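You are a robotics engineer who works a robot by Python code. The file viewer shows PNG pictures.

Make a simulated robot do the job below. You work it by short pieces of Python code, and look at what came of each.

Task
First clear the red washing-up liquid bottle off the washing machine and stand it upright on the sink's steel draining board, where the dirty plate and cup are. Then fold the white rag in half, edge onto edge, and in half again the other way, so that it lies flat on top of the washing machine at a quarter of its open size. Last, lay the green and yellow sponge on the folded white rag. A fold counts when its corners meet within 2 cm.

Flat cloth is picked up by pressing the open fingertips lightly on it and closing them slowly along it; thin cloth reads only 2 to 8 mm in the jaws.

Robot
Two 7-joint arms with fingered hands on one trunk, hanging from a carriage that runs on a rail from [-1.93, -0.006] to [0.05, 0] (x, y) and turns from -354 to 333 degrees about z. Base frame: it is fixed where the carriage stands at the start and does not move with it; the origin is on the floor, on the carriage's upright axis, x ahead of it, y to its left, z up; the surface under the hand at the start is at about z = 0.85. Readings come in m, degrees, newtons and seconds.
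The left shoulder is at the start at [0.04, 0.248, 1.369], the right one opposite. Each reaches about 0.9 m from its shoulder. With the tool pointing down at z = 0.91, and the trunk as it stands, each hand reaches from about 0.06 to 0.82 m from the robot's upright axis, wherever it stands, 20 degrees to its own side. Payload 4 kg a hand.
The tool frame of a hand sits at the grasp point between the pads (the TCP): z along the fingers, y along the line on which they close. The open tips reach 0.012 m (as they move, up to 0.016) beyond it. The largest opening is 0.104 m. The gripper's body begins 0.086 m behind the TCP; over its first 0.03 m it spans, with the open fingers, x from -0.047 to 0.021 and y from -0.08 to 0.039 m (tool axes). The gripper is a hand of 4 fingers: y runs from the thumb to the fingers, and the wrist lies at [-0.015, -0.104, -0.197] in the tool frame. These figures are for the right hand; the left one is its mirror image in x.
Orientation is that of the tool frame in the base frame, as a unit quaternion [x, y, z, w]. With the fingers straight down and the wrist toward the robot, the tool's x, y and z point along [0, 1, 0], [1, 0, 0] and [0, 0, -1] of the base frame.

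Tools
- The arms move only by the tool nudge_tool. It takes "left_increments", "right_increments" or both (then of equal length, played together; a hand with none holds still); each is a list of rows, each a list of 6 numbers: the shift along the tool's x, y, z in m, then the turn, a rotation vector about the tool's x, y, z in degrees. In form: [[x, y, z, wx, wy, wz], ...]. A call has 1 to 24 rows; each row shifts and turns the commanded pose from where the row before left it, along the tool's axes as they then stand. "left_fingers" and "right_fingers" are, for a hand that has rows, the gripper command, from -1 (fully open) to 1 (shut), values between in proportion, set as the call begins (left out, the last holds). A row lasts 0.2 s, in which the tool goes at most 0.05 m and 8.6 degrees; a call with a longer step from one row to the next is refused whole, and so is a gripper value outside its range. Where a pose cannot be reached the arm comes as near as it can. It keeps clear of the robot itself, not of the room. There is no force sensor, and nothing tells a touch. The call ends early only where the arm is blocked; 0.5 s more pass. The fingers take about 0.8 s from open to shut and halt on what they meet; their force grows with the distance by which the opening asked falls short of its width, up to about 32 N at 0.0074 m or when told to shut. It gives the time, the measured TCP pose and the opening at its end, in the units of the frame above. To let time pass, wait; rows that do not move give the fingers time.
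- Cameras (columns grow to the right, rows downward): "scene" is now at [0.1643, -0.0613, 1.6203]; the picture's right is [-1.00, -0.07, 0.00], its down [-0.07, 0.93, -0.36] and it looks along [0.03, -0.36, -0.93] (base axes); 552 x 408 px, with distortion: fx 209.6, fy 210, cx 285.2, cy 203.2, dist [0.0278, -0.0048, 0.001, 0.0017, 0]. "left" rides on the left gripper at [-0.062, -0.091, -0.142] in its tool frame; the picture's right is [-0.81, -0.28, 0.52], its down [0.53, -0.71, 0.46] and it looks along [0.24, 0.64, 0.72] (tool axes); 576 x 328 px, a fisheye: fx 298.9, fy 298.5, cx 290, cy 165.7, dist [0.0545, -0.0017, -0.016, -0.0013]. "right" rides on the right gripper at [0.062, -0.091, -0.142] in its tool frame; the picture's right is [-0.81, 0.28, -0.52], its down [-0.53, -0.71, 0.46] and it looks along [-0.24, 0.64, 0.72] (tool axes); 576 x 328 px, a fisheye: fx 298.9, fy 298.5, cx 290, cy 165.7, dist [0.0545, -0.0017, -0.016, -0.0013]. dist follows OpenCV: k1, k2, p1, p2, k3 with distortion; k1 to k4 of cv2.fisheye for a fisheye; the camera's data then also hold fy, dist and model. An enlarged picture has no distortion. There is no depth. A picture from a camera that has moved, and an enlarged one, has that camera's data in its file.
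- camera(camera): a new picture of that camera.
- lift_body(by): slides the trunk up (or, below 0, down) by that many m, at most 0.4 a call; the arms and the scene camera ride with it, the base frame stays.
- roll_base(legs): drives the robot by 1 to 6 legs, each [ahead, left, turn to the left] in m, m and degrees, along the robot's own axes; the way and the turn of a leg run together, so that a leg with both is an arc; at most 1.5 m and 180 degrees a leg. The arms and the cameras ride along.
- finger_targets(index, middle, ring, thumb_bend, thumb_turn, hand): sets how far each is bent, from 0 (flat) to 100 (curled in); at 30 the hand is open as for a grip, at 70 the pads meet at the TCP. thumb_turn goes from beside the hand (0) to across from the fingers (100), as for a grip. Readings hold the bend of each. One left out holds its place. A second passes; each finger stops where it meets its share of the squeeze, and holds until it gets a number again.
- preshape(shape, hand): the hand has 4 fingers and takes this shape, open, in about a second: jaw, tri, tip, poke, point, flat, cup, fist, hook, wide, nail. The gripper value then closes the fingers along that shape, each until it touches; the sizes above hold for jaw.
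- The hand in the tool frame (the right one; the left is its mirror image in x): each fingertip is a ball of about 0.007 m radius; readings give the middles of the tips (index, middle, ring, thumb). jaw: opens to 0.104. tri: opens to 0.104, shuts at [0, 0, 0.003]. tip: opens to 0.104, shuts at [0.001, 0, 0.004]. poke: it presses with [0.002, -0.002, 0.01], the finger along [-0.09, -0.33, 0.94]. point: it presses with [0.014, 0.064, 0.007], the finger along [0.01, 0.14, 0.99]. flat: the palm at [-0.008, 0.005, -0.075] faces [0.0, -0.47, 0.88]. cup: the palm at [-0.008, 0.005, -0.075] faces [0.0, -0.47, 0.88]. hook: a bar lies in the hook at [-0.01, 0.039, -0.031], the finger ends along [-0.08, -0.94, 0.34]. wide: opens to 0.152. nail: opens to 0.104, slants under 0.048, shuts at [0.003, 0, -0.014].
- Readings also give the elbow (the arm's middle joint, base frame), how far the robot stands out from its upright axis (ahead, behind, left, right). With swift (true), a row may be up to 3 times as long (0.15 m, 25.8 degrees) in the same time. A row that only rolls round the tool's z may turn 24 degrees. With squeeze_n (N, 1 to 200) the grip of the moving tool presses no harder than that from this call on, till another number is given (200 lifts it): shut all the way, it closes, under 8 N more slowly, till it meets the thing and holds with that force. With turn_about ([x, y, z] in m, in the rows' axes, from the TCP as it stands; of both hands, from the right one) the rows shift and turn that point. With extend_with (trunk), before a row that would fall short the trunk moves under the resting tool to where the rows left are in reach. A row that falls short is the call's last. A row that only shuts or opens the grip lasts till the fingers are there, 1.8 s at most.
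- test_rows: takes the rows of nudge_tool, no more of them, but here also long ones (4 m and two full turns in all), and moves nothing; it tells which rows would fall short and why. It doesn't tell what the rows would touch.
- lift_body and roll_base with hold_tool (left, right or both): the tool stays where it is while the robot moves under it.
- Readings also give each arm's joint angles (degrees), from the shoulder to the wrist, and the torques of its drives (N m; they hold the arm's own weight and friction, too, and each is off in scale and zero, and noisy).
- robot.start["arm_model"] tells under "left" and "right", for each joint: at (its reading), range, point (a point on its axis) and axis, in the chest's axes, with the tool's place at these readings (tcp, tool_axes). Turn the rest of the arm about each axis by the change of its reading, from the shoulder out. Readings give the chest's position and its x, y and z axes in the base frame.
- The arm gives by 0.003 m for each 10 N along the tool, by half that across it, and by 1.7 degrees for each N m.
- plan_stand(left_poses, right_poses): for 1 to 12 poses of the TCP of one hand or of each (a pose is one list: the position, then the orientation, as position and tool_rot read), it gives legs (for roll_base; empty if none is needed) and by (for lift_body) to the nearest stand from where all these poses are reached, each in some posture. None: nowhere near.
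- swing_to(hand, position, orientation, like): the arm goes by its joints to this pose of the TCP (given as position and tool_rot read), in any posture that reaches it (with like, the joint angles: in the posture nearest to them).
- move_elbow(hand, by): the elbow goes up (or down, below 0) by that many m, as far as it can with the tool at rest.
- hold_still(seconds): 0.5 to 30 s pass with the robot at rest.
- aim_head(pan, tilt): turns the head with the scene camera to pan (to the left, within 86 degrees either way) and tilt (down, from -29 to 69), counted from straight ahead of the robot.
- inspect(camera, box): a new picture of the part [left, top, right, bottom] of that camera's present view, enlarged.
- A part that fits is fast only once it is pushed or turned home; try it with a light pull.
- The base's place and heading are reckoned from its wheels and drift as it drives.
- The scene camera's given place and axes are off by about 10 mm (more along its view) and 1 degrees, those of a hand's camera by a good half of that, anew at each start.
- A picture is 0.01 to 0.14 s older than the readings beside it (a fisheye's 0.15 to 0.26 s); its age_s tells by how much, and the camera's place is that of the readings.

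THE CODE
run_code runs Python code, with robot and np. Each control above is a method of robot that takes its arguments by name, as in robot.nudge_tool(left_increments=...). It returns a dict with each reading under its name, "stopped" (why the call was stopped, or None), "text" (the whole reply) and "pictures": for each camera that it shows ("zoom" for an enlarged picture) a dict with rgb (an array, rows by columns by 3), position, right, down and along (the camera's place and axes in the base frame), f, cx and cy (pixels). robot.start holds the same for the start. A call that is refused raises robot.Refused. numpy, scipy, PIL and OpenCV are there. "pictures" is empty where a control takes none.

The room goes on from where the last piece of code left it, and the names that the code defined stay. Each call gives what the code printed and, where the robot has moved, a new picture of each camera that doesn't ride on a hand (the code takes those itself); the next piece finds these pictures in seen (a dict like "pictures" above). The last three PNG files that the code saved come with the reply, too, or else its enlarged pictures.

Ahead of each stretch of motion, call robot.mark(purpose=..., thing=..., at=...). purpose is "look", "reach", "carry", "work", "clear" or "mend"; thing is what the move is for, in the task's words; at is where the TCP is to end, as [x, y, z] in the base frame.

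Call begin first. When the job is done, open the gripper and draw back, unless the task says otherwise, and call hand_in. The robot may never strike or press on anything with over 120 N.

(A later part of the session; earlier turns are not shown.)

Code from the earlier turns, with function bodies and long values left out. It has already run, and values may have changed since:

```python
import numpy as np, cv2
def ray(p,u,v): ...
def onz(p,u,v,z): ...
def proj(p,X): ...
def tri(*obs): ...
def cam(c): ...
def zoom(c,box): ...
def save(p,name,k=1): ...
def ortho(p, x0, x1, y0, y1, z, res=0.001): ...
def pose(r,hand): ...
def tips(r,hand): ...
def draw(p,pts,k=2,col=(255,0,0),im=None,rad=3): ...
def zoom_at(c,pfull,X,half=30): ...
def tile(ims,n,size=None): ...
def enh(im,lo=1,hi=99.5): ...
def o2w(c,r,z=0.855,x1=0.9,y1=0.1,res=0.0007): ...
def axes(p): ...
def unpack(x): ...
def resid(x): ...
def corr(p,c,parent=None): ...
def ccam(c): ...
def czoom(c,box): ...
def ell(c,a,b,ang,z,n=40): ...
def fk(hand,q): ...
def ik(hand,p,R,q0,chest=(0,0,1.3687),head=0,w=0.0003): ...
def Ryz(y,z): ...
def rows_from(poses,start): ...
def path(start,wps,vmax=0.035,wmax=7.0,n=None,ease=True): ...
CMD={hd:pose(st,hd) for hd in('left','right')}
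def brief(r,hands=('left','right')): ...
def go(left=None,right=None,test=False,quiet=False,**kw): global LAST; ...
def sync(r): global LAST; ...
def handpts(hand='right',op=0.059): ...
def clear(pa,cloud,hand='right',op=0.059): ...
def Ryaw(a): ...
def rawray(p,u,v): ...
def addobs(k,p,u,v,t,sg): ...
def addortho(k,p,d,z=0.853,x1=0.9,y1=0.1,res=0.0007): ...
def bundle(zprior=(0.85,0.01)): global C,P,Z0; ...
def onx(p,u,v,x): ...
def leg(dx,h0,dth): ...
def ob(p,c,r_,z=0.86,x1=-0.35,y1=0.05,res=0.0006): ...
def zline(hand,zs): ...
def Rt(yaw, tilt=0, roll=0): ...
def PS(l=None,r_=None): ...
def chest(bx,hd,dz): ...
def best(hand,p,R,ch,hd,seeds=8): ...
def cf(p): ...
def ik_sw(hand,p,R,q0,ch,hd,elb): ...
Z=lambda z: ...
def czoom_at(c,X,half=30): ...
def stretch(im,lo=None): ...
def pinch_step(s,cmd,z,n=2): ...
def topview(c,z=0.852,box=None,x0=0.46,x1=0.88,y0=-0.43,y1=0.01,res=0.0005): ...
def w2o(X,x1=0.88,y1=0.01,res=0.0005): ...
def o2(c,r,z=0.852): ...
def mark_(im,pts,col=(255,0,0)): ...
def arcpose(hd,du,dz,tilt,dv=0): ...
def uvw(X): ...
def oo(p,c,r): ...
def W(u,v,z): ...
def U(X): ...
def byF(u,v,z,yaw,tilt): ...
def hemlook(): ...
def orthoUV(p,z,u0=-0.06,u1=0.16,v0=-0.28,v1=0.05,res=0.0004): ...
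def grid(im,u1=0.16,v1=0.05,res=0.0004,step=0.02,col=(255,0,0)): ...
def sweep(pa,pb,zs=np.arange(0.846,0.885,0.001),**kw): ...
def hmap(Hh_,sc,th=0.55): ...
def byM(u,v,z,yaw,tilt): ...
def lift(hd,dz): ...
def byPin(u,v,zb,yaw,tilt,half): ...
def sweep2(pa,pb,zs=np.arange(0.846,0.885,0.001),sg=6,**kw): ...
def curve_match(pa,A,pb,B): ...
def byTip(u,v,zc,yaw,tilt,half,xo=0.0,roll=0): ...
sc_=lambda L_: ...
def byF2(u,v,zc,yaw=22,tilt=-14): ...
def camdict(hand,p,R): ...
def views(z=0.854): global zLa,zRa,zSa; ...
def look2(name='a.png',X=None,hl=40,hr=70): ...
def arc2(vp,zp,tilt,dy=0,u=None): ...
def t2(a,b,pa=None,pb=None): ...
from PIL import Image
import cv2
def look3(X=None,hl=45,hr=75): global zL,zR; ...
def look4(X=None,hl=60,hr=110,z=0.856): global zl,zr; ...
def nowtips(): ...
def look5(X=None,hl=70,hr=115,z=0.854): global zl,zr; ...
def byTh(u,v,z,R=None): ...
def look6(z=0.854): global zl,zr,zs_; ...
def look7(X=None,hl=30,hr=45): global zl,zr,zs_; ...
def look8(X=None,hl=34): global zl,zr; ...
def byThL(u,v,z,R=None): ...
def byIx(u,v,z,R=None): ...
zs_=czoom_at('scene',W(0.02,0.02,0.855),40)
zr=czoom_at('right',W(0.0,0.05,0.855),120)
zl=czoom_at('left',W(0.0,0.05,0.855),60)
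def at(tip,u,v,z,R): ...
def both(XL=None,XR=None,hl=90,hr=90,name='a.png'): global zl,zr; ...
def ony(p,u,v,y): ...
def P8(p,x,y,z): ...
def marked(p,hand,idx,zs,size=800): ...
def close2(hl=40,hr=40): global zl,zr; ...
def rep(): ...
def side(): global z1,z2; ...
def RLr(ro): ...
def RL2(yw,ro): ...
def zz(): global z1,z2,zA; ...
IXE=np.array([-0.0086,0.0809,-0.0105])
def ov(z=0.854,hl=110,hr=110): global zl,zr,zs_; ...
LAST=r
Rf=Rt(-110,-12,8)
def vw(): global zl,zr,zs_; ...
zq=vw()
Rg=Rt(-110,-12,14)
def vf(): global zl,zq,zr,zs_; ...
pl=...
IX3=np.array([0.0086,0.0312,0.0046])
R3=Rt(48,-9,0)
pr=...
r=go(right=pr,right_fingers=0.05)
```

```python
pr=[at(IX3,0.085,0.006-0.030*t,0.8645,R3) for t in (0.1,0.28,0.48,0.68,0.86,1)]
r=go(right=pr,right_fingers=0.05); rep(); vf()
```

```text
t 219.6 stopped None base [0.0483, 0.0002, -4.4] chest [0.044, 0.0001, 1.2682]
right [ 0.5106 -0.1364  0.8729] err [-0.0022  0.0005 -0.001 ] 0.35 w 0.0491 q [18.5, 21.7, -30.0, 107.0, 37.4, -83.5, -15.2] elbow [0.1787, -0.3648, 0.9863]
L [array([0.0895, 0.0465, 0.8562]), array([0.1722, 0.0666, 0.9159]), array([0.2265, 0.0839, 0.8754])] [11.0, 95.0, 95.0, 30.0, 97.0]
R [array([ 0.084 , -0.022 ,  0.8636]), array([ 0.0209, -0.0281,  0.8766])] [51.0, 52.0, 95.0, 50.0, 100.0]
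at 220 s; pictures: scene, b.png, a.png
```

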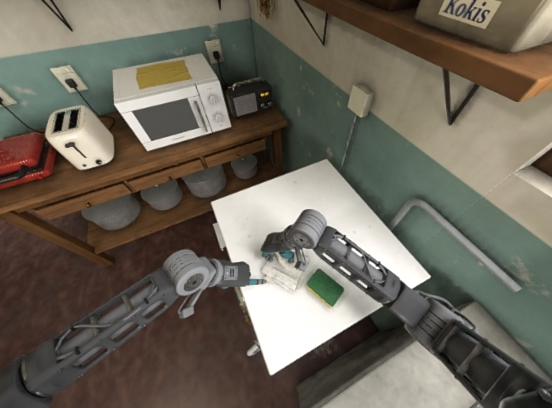

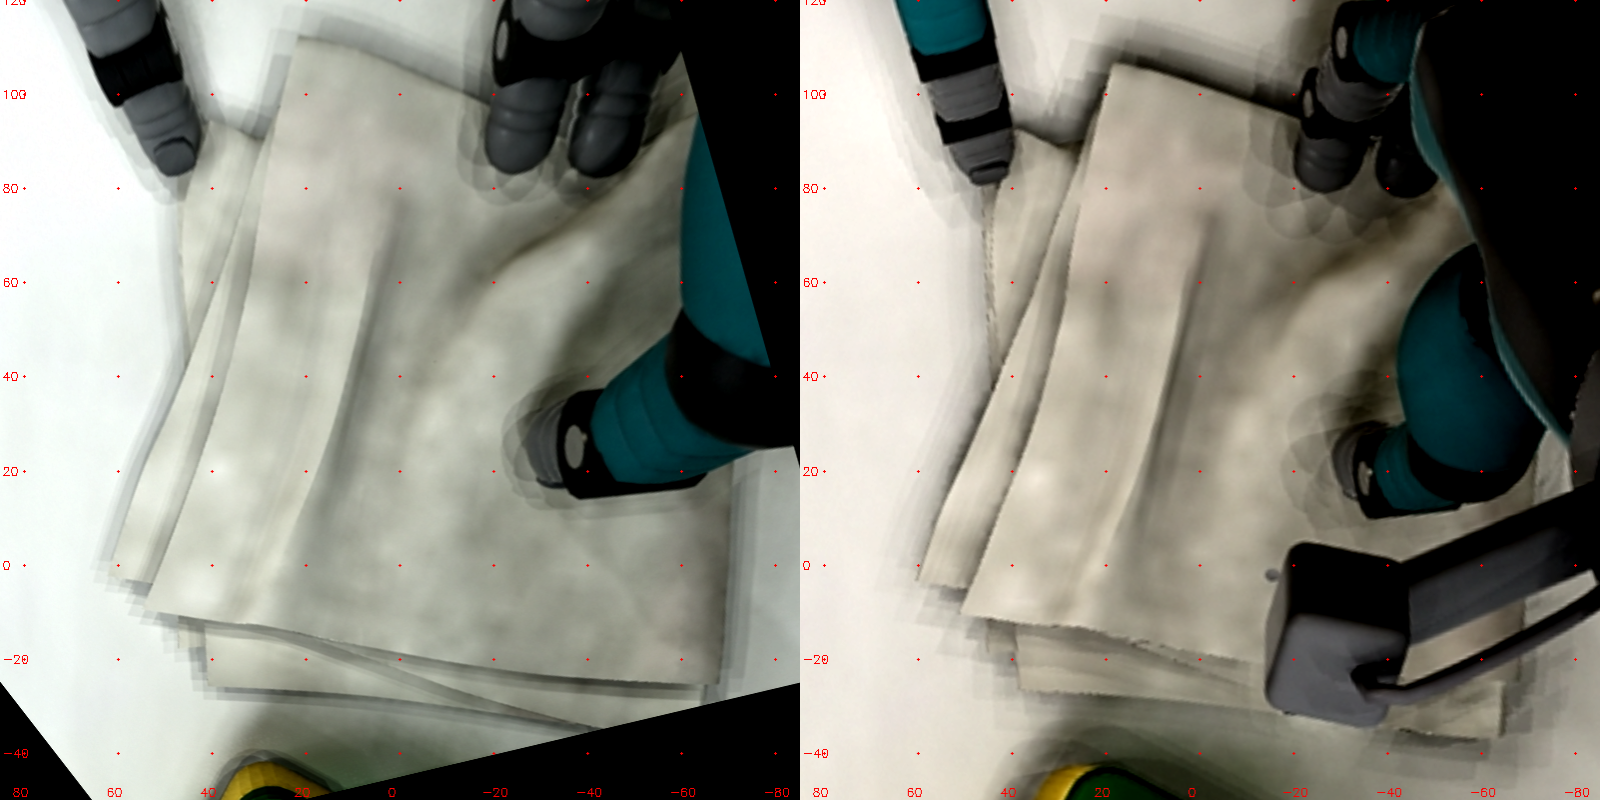

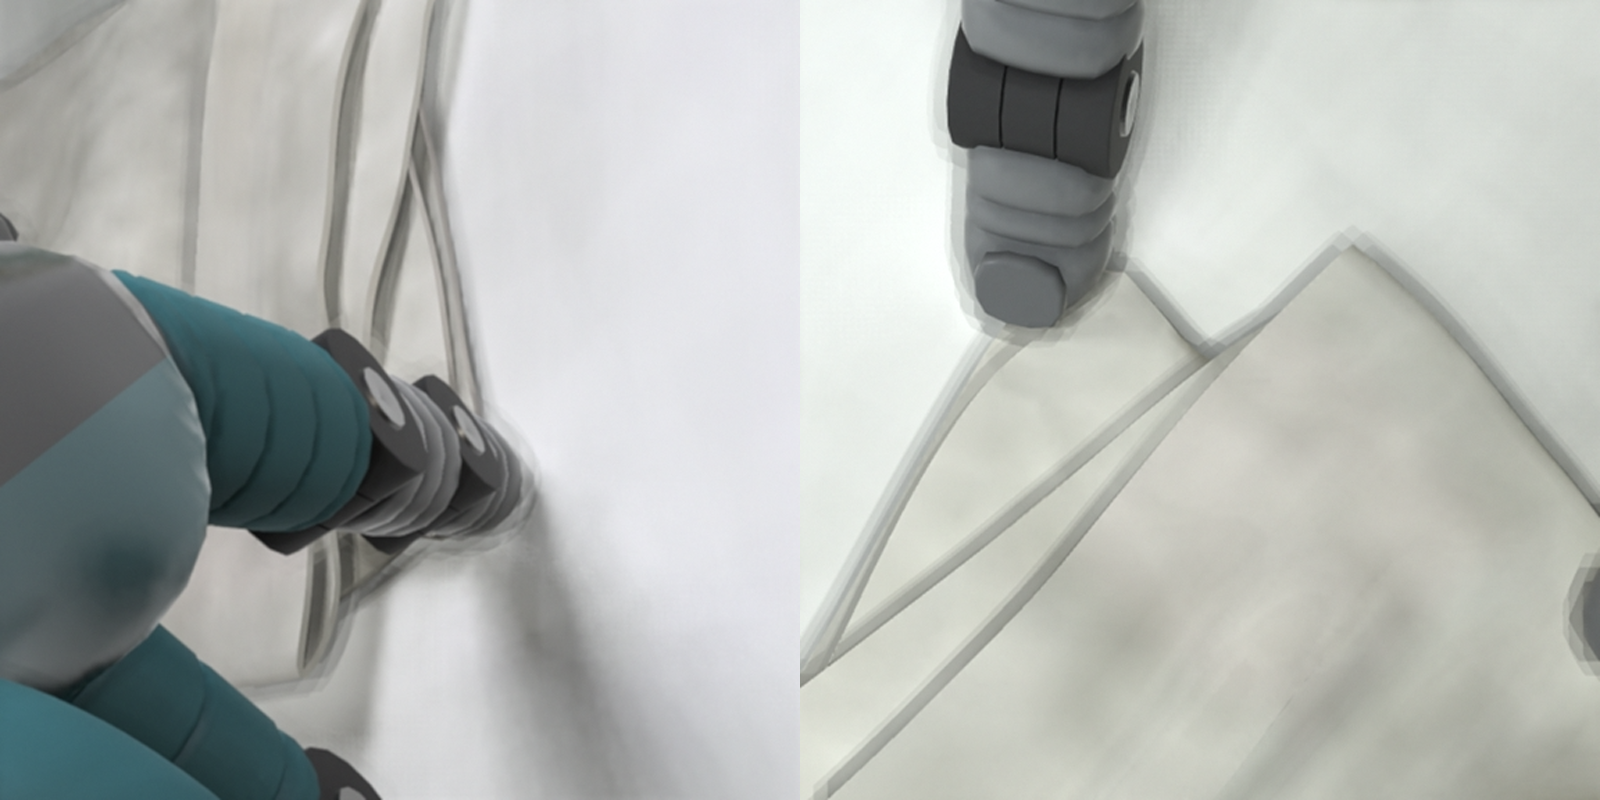

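```python
THW=np.array([0,-0.059,0.002]); R4=Rt(50,6,0)
r=go(right=[at(IX3,0.085,-0.025,0.872,R3),at(IX3,0.084,-0.027,0.882,R3)],right_fingers=0.05,quiet=True)
pr=path(CMD['right'],[at(THW,-0.025,-0.040,0.885,Rt(49,0,0)),at(THW,-0.032,-0.044,0.870,R4)],n=10)
pl=path(CMD['left'],[at(IXE,0.090,0.053,0.872,Rg),at(IXE,0.05,0.055,0.886,Rg),at(IXE,-0.010,0.040,0.882,Rg),at(IXE,-0.018,0.036,0.870,Rg)],n=10)
r=go(left=pl,right=pr,right_fingers=-1); rep(); print([np.round(U(t),4) for t in tips(LAST,'right')])
def vn():
    global zl,zr,zs_,zq
    zl=czoom_at('right',W(-0.015,0.04,0.856),50); zr=czoom_at('right',W(0.03,0.01,0.856),150); zs_=czoom_at('scene',W(0.03,0,0.856),36)
    kw=dict(u0=-0.05,u1=0.12,v0=-0.085,v1=0.085,res=0.0002125)
    Image.fromarray(np.hstack([cv2.resize(grid(stretch(orthoUV(p,0.854,**kw)),0.12,0.085,0.0002125),(800,800)) for p in (zr,zs_)])).save('b.png')
    zq=czoom_at('right',W(-0.028,-0.04,0.856),55)
    Image.fromarray(np.hstack([cv2.resize(zl['rgb'],(800,800),interpolation=cv2.INTER_CUBIC),cv2.resize(zq['rgb'],(800,800),interpolation=cv2.INTER_CUBIC)])).save('a.png')
vn()
```

```text
t 223.4 stopped None base [0.0483, 0.0002, -4.4] chest [0.0427, -0.0001, 1.2676]
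left [ 0.4509 -0.0795  0.877 ] err [-0.0015 -0.0022 -0.0019] 0.18 w 0.1285 q [62.5, 25.6, -88.9, 105.2, 63.7, -58.1, -31.4] elbow [0.3828, 0.3394, 1.127]
right [ 0.5026 -0.1674  0.8755] err [-0.002  -0.0007 -0.0027] 0.34 w 0.1033 q [6.4, 27.7, -19.2, 113.0, 48.8, -68.6, -26.9] elbow [0.1113, -0.3935, 0.9828]
L [array([-0.0226,  0.0352,  0.8682]), array([0.0591, 0.0549, 0.9281]), array([0.1134, 0.0723, 0.8877])] [11.0, 95.0, 95.0, 30.0, 97.0]
R [array([ 0.0825, -0.0341,  0.8779]), array([-0.0332, -0.0433,  0.8673])] [30.0, 30.0, 95.0, 33.0, 97.0]
[array([ 0.0825, -0.0341,  0.8779]), array([ 0.0832, -0.0518,  0.8776]), array([ 0.0112, -0.0681,  0.9297]), array([-0.0332, -0.0433,  0.8673])]
at 223 s; pictures: scene, b.png, a.png
```

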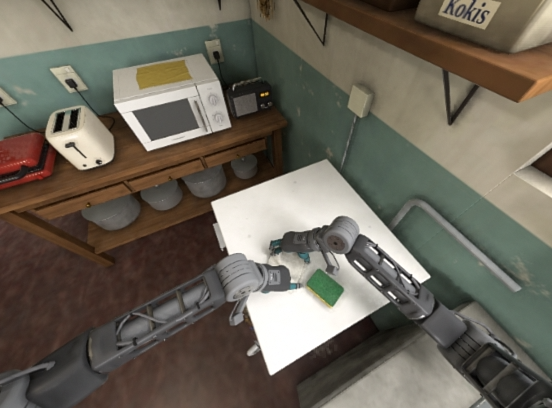

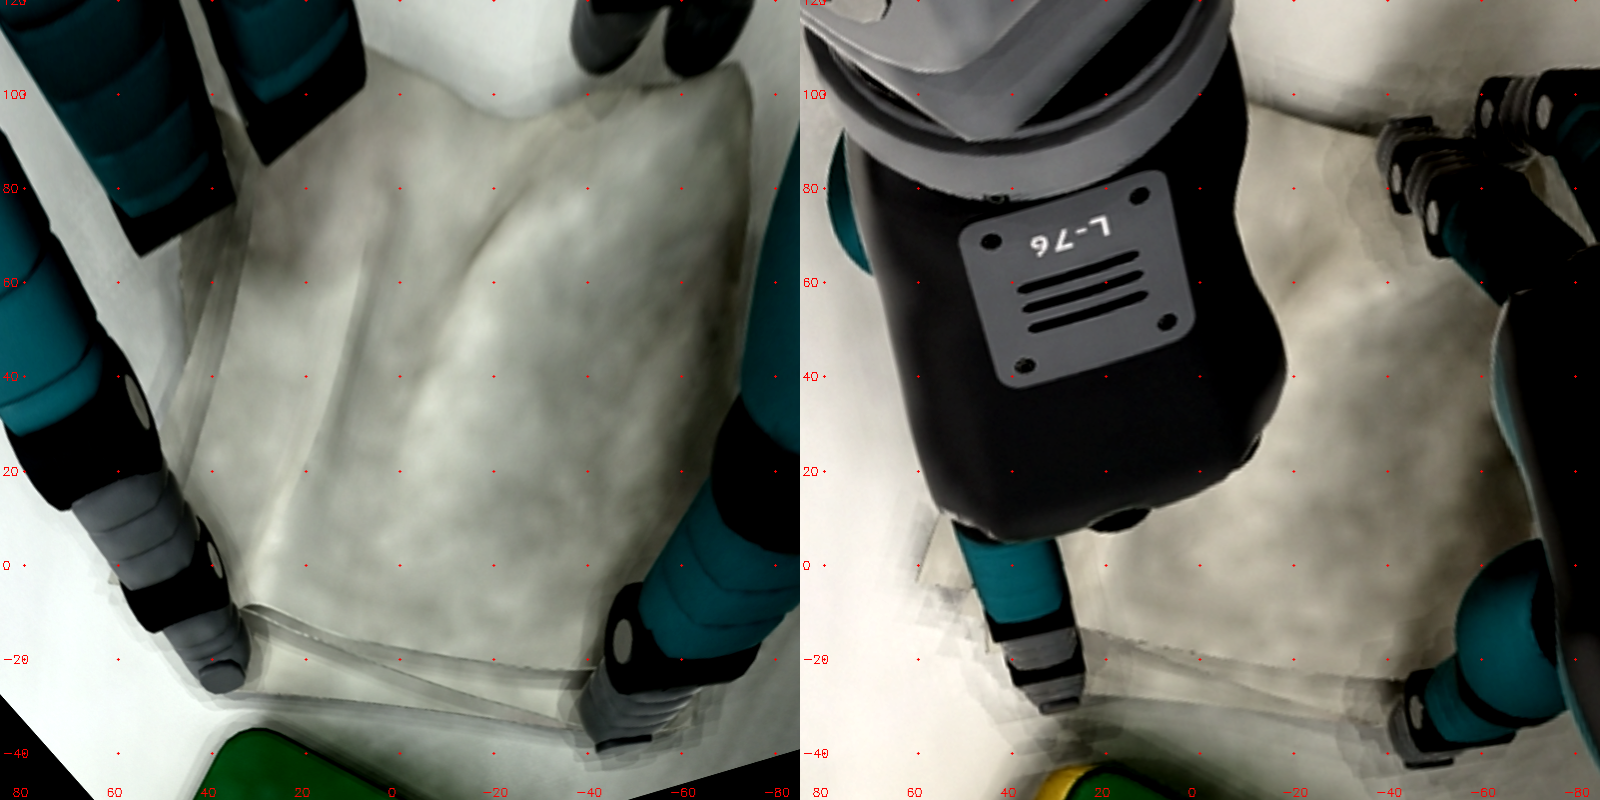

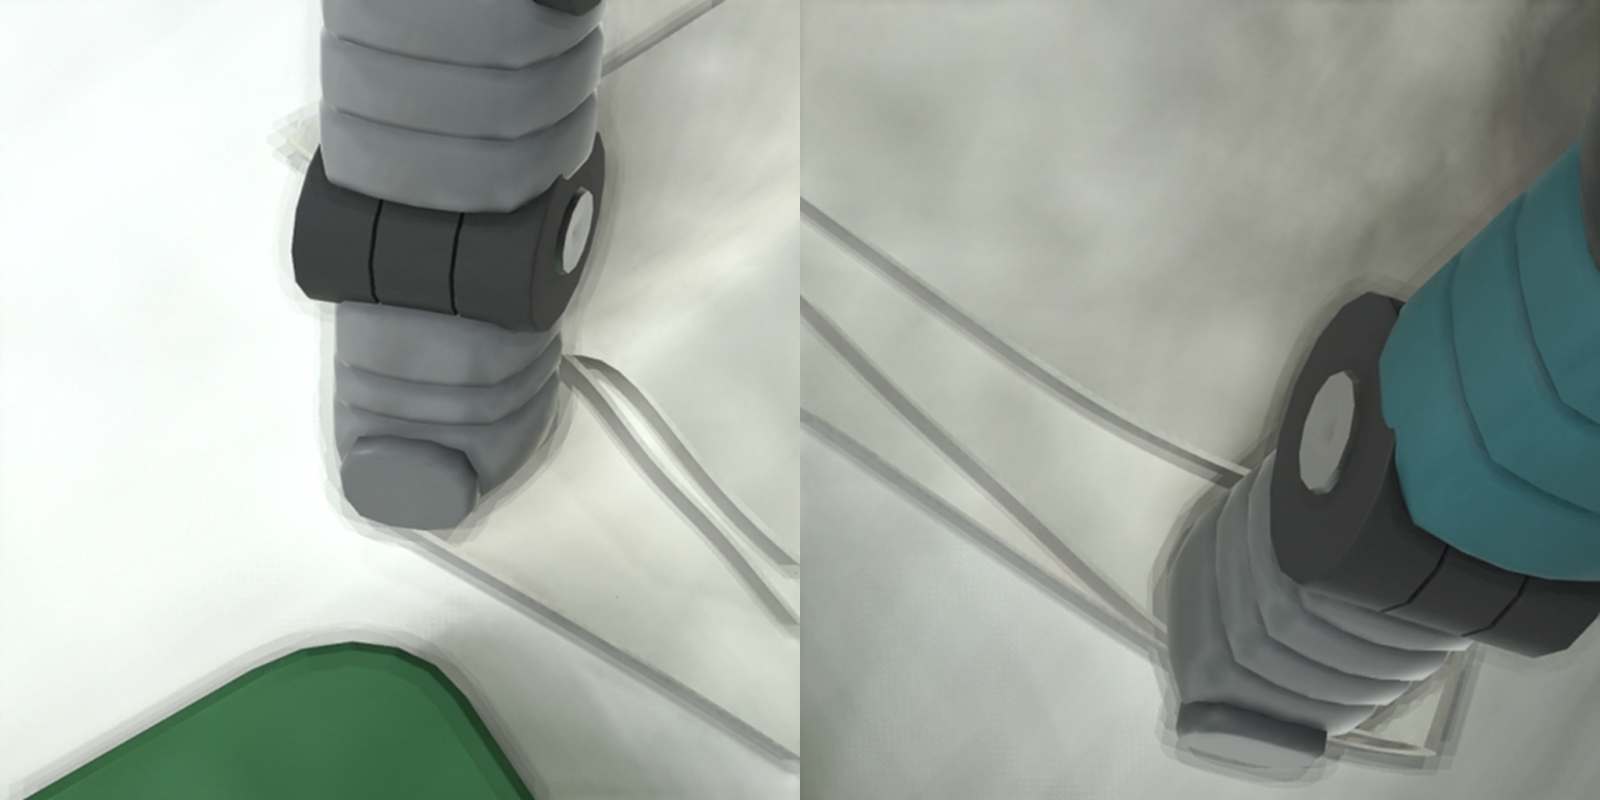

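```python
pl=[at(IXE,-0.017,0.035,0.863,Rg),at(IXE,-0.017,0.035,0.8585,Rg)]+[at(IXE,-0.017,0.035,0.857,Rg)]*2
pr=[at(THW,-0.029,-0.041,0.867,R4),at(THW,-0.028,-0.040,0.864,R4),at(THW,-0.028,-0.040,0.8615,R4),at(THW,-0.028,-0.040,0.861,R4)]
r=go(left=pl,right=pr,right_fingers=-1); rep()
pr=[at(THW,-0.028-0.001*t,-0.040-0.012*t,0.861,R4) for t in (0.15,0.4,0.65,0.88,1)]
r=go(right=pr,right_fingers=-1); rep(); vn()
```

```text
t 224.3 stopped None base [0.0483, 0.0002, -4.4] chest [0.0438, -0.0003, 1.2695]
left [ 0.4549 -0.0783  0.8671] err [ 0.0011 -0.0012  0.0012] 0.28 w 0.1288 q [62.3, 25.4, -90.2, 103.8, 63.6, -56.2, -32.0] elbow [0.3811, 0.3358, 1.1246]
right [ 0.5038 -0.1609  0.8685] err [-0.0003  0.0001 -0.0007] 0.34 w 0.1033 q [6.0, 27.0, -20.1, 112.1, 47.8, -67.4, -27.2] elbow [0.1106, -0.3924, 0.9797]
L [array([-0.0191,  0.0329,  0.8585]), array([0.0626, 0.0526, 0.9182]), array([0.1169, 0.07  , 0.8777])] [11.0, 95.0, 95.0, 30.0, 97.0]
R [array([ 0.0883, -0.0308,  0.8709]), array([-0.0275, -0.04  ,  0.8603])] [30.0, 30.0, 95.0, 33.0, 97.0]
t 225.8 stopped None base [0.0483, 0.0002, -4.4] chest [0.0438, -0.0002, 1.2694]
right [ 0.5107 -0.1687  0.868 ] err [-0.002   0.0008 -0.0012] 0.24 w 0.1033 q [7.2, 27.3, -19.7, 110.4, 49.2, -67.5, -28.2] elbow [0.1192, -0.3936, 0.9838]
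L [array([-0.0211,  0.0325,  0.8584]), array([0.0627, 0.0528, 0.9181]), array([0.1169, 0.0701, 0.8776])] [11.0, 95.0, 95.0, 30.0, 97.0]
R [array([ 0.0867, -0.0413,  0.8703]), array([-0.0305, -0.0488,  0.8592])] [30.0, 30.0, 95.0, 30.0, 97.0]
at 226 s; pictures: scene, b.png, a.png
```

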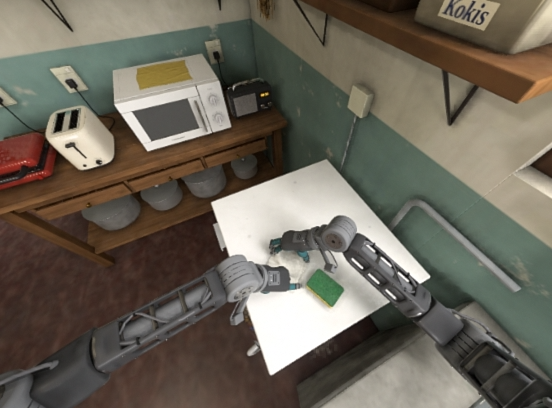

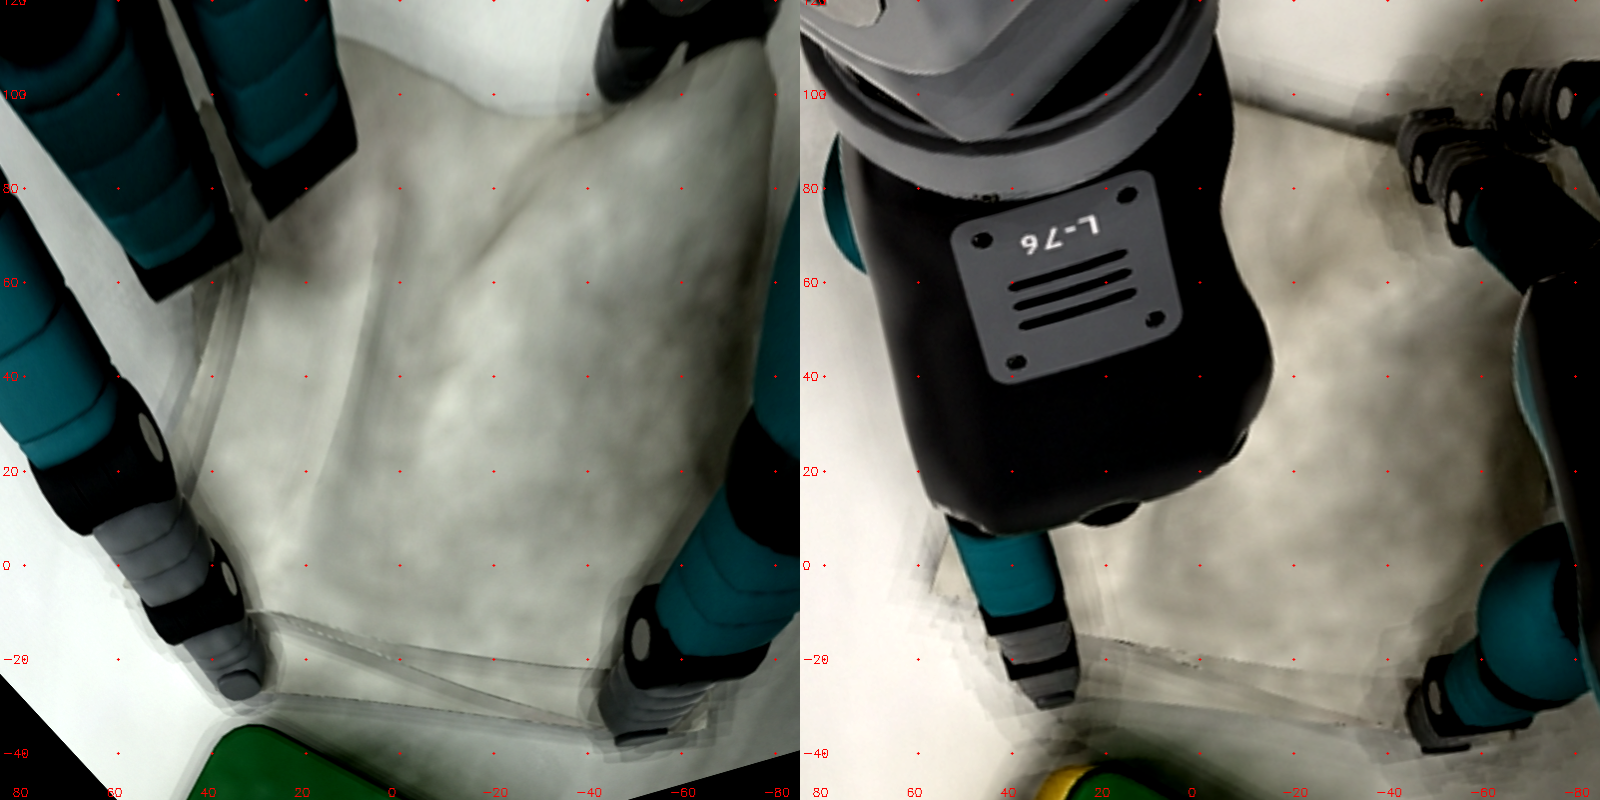

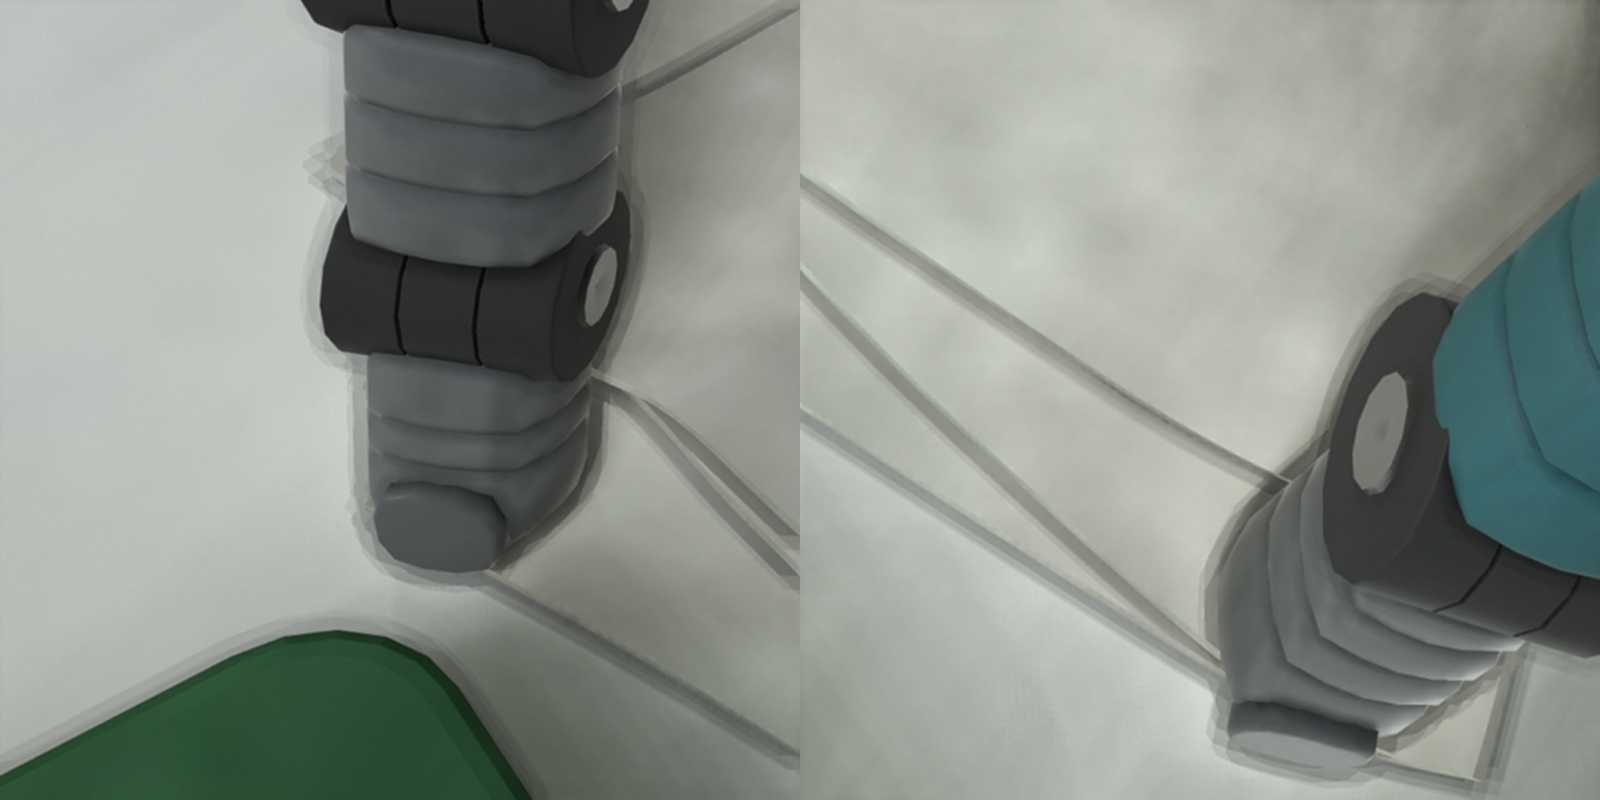

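```python
R5_=Rt(50,9,0)
pr=[at(THW,-0.029,-0.052,0.8600,R5_)]+[at(THW,-0.029-0.0005*t,-0.052-0.011*t,0.8598,R5_) for t in (0.15,0.4,0.65,0.88,1)]
r=go(right=pr,right_fingers=-1); rep(); vn()
```

```text
t 227.3 stopped None base [0.0483, 0.0003, -4.4] chest [0.0438, -0.0003, 1.2694]
right [ 0.5199 -0.1773  0.8694] err [-0.0006 -0.     -0.0016] 0.24 w 0.1033 q [6.5, 27.9, -17.9, 109.4, 52.5, -64.9, -31.3] elbow [0.1156, -0.3996, 0.983]
L [array([-0.0212,  0.0336,  0.8575]), array([0.0607, 0.0532, 0.9173]), array([0.115 , 0.0706, 0.8769])] [11.0, 95.0, 95.0, 30.0, 97.0]
R [array([ 0.0859, -0.0539,  0.8745]), array([-0.0296, -0.063 ,  0.8587])] [30.0, 30.0, 95.0, 33.0, 94.0]
at 227 s; pictures: scene, b.png, a.png
```

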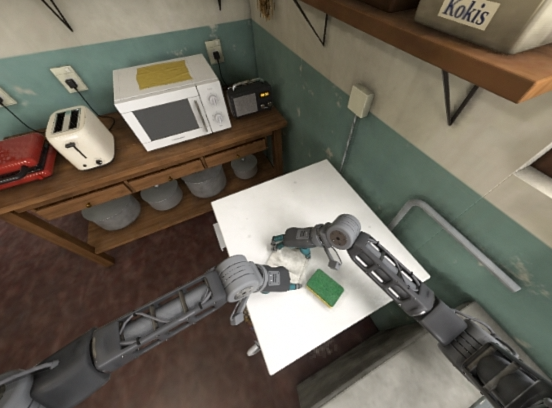

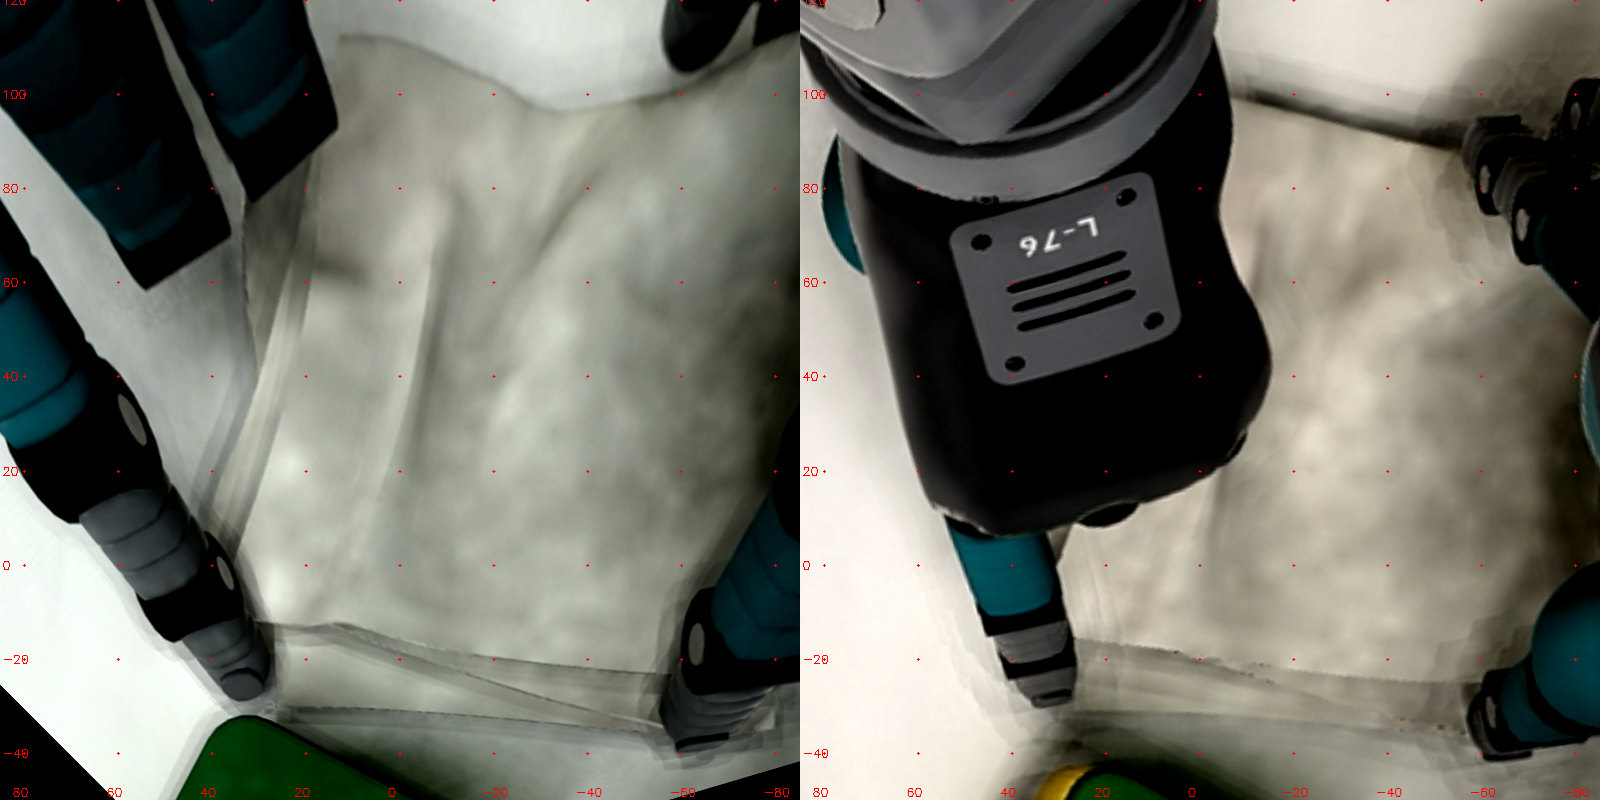

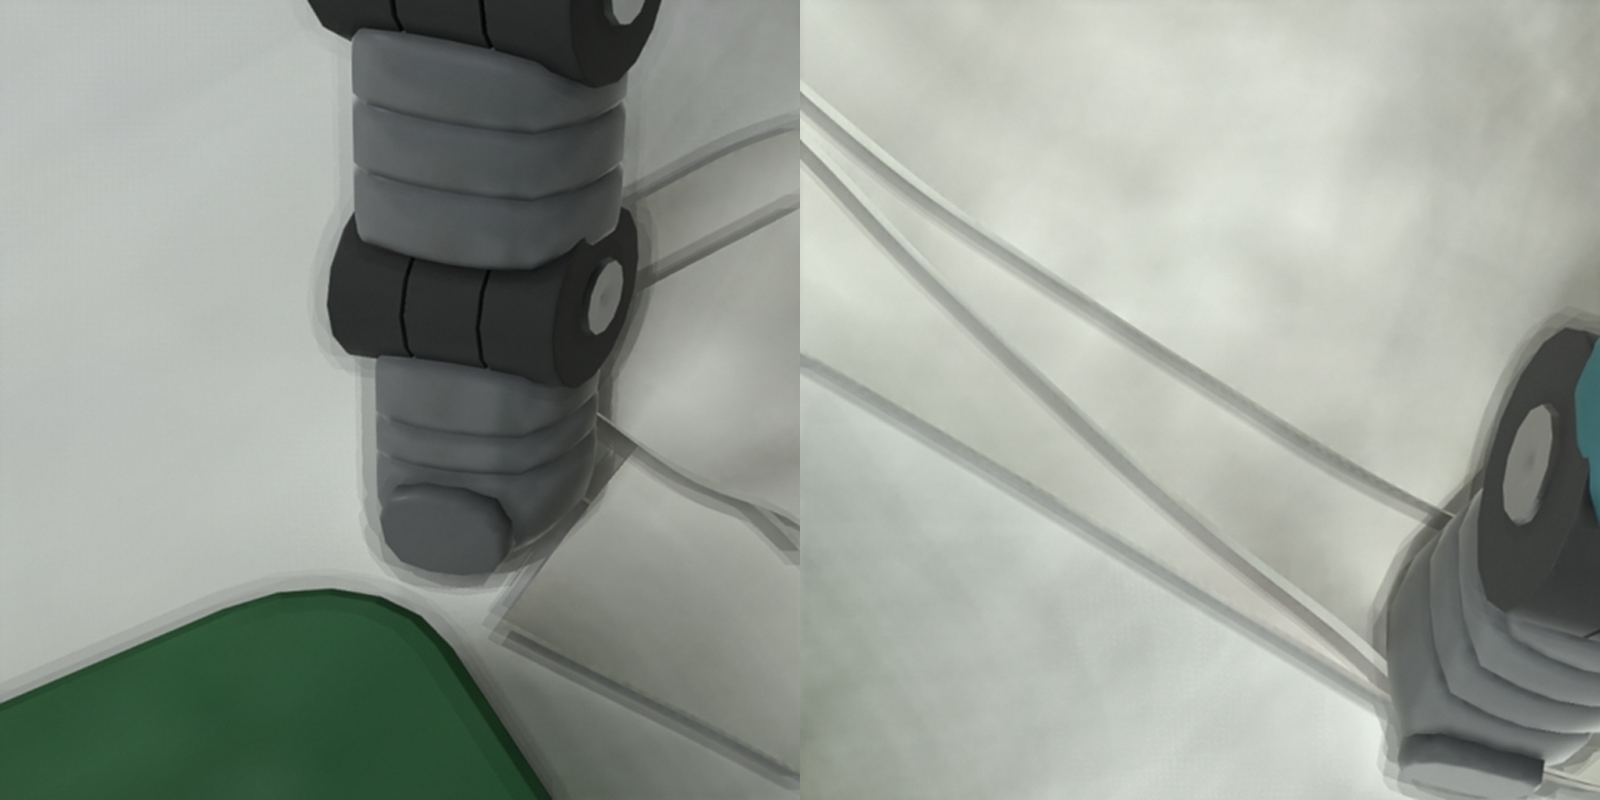

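```python
TH2=np.array([0,-0.0225,0.003]); R6=Rt(50,1.5,0)
r=go(right=[at(THW,-0.030,-0.063,0.867,R5_),at(THW,-0.032,-0.063,0.878,Rt(50,6,0))],left=[at(IXE,-0.016,0.037,0.866,Rg),at(IXE,-0.010,0.042,0.876,Rg)],right_fingers=-1,quiet=True)
pr=path(CMD['right'],[at(TH2,-0.008,-0.065,0.884,Rt(50,3,0)),at(TH2,-0.012,-0.066,0.872,R6)],n=6)
pl=path(CMD['left'],[at(IXE,0.004,0.052,0.878,Rg),at(IXE,0.005,0.052,0.872,Rg)],n=6)
r=go(left=pl,right=pr,right_fingers=0.42); rep(); print([np.round(U(t),4) for t in tips(LAST,'right')])
def vm():
    global zl,zr,zs_,zq
    zl=czoom_at('left',W(-0.01,0.035,0.856),60); zr=czoom_at('right',W(0.03,0.0,0.856),150); zs_=czoom_at('scene',W(0.03,-0.015,0.856),36)
    kw=dict(u0=-0.05,u1=0.12,v0=-0.10,v1=0.07,res=0.0002125)
    Image.fromarray(np.hstack([cv2.resize(grid(stretch(orthoUV(p,0.854,**kw)),0.12,0.07,0.0002125),(800,800)) for p in (zr,zs_)])).save('b.png')
    zq=czoom_at('right',W(-0.015,0.025,0.856),45)
    Image.fromarray(np.hstack([cv2.resize(zl['rgb'],(800,800),interpolation=cv2.INTER_CUBIC),cv2.resize(zq['rgb'],(800,800),interpolation=cv2.INTER_CUBIC)])).save('a.png')
vm()
```

```text
t 229.9 stopped None base [0.0483, 0.0002, -4.4] chest [0.0438, -0.0003, 1.2694]
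left [ 0.4541 -0.052   0.881 ] err [-0.0007 -0.0026  0.0001] 0.18 w 0.1285 q [63.0, 30.5, -89.1, 108.3, 65.3, -57.2, -33.2] elbow [0.3775, 0.3606, 1.1371]
right [ 0.5111 -0.1923  0.8747] err [-0.      0.0007 -0.0009] 0.2 w 0.0281 q [9.5, 29.8, -19.7, 110.3, 49.9, -71.9, -26.6] elbow [0.1275, -0.4076, 0.9898]
L [array([0.0003, 0.0504, 0.8723]), array([0.0823, 0.07  , 0.9321]), array([0.1366, 0.0874, 0.8917])] [11.0, 95.0, 95.0, 30.0, 97.0]
R [array([ 0.0307, -0.057 ,  0.873 ]), array([-0.0068, -0.0654,  0.8726])] [61.0, 61.0, 96.0, 60.0, 100.0]
[array([ 0.0307, -0.057 ,  0.873 ]), array([ 0.0302, -0.0744,  0.8725]), array([ 0.0018, -0.0905,  0.9298]), array([-0.0068, -0.0654,  0.8726])]
at 230 s; pictures: scene, b.png, a.png
```

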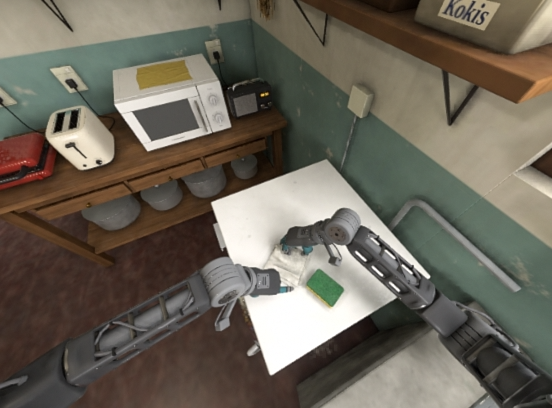

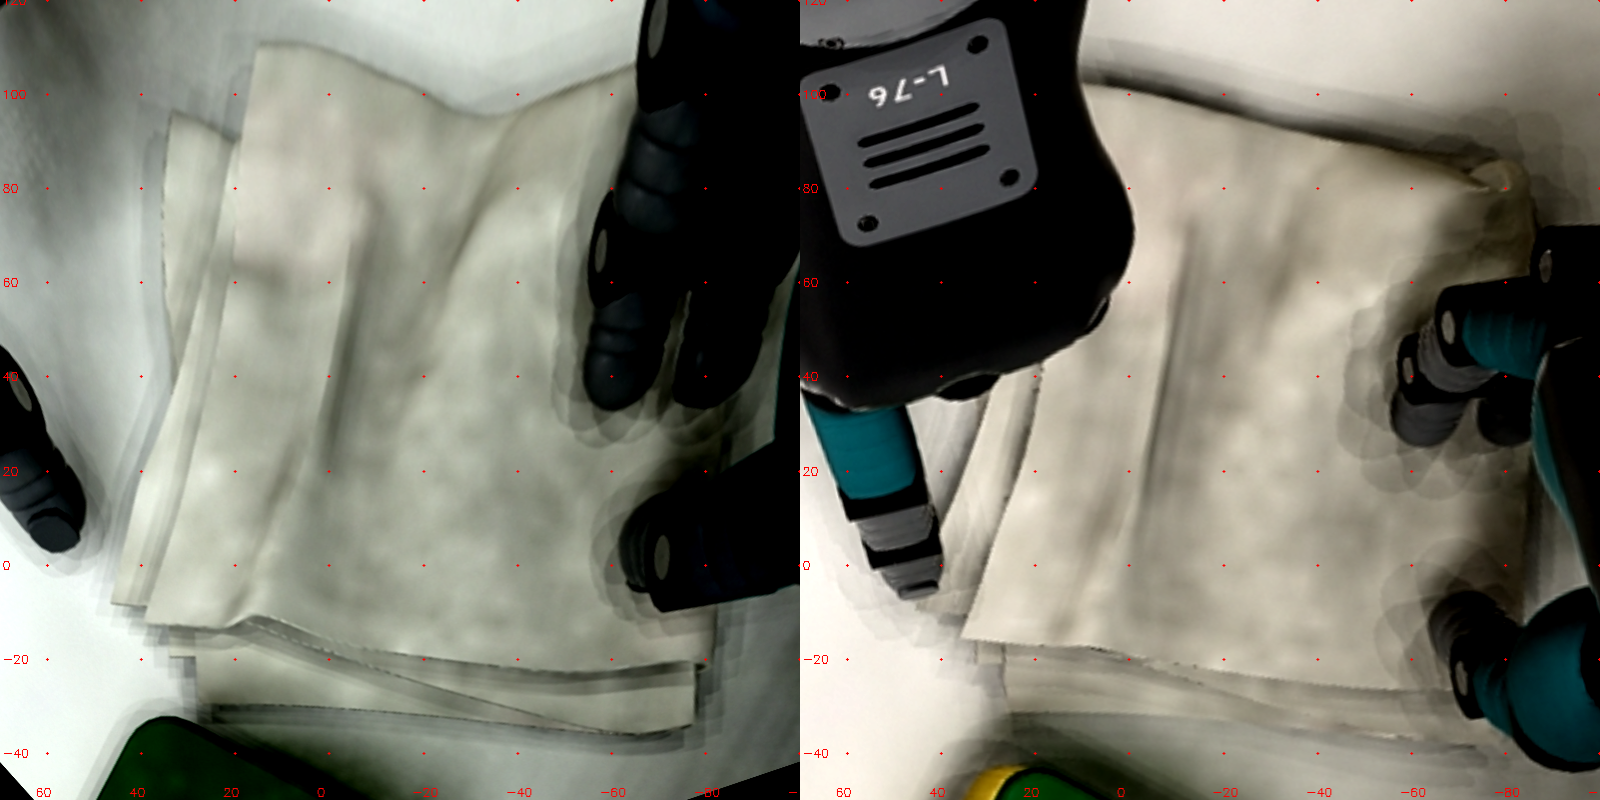

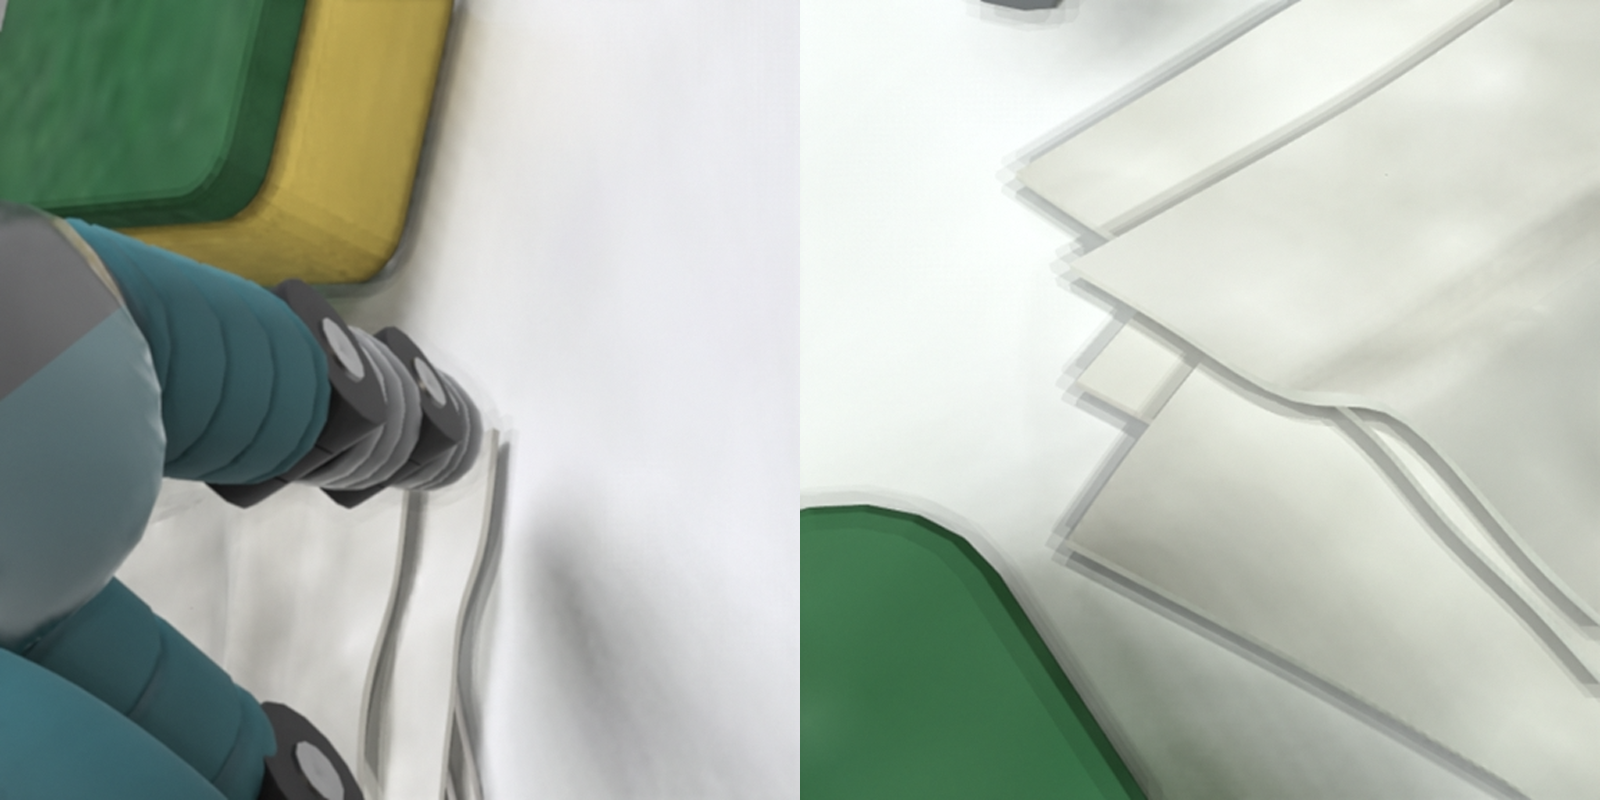

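```python
rep()
vm()
```

```text
L [array([0.0003, 0.0504, 0.8723]), array([0.0823, 0.07  , 0.9321]), array([0.1366, 0.0874, 0.8917])] [11.0, 95.0, 95.0, 30.0, 97.0]
R [array([ 0.0307, -0.057 ,  0.873 ]), array([-0.0068, -0.0654,  0.8726])] [61.0, 61.0, 96.0, 60.0, 100.0]
at 230 s; pictures: b.png, a.png
```

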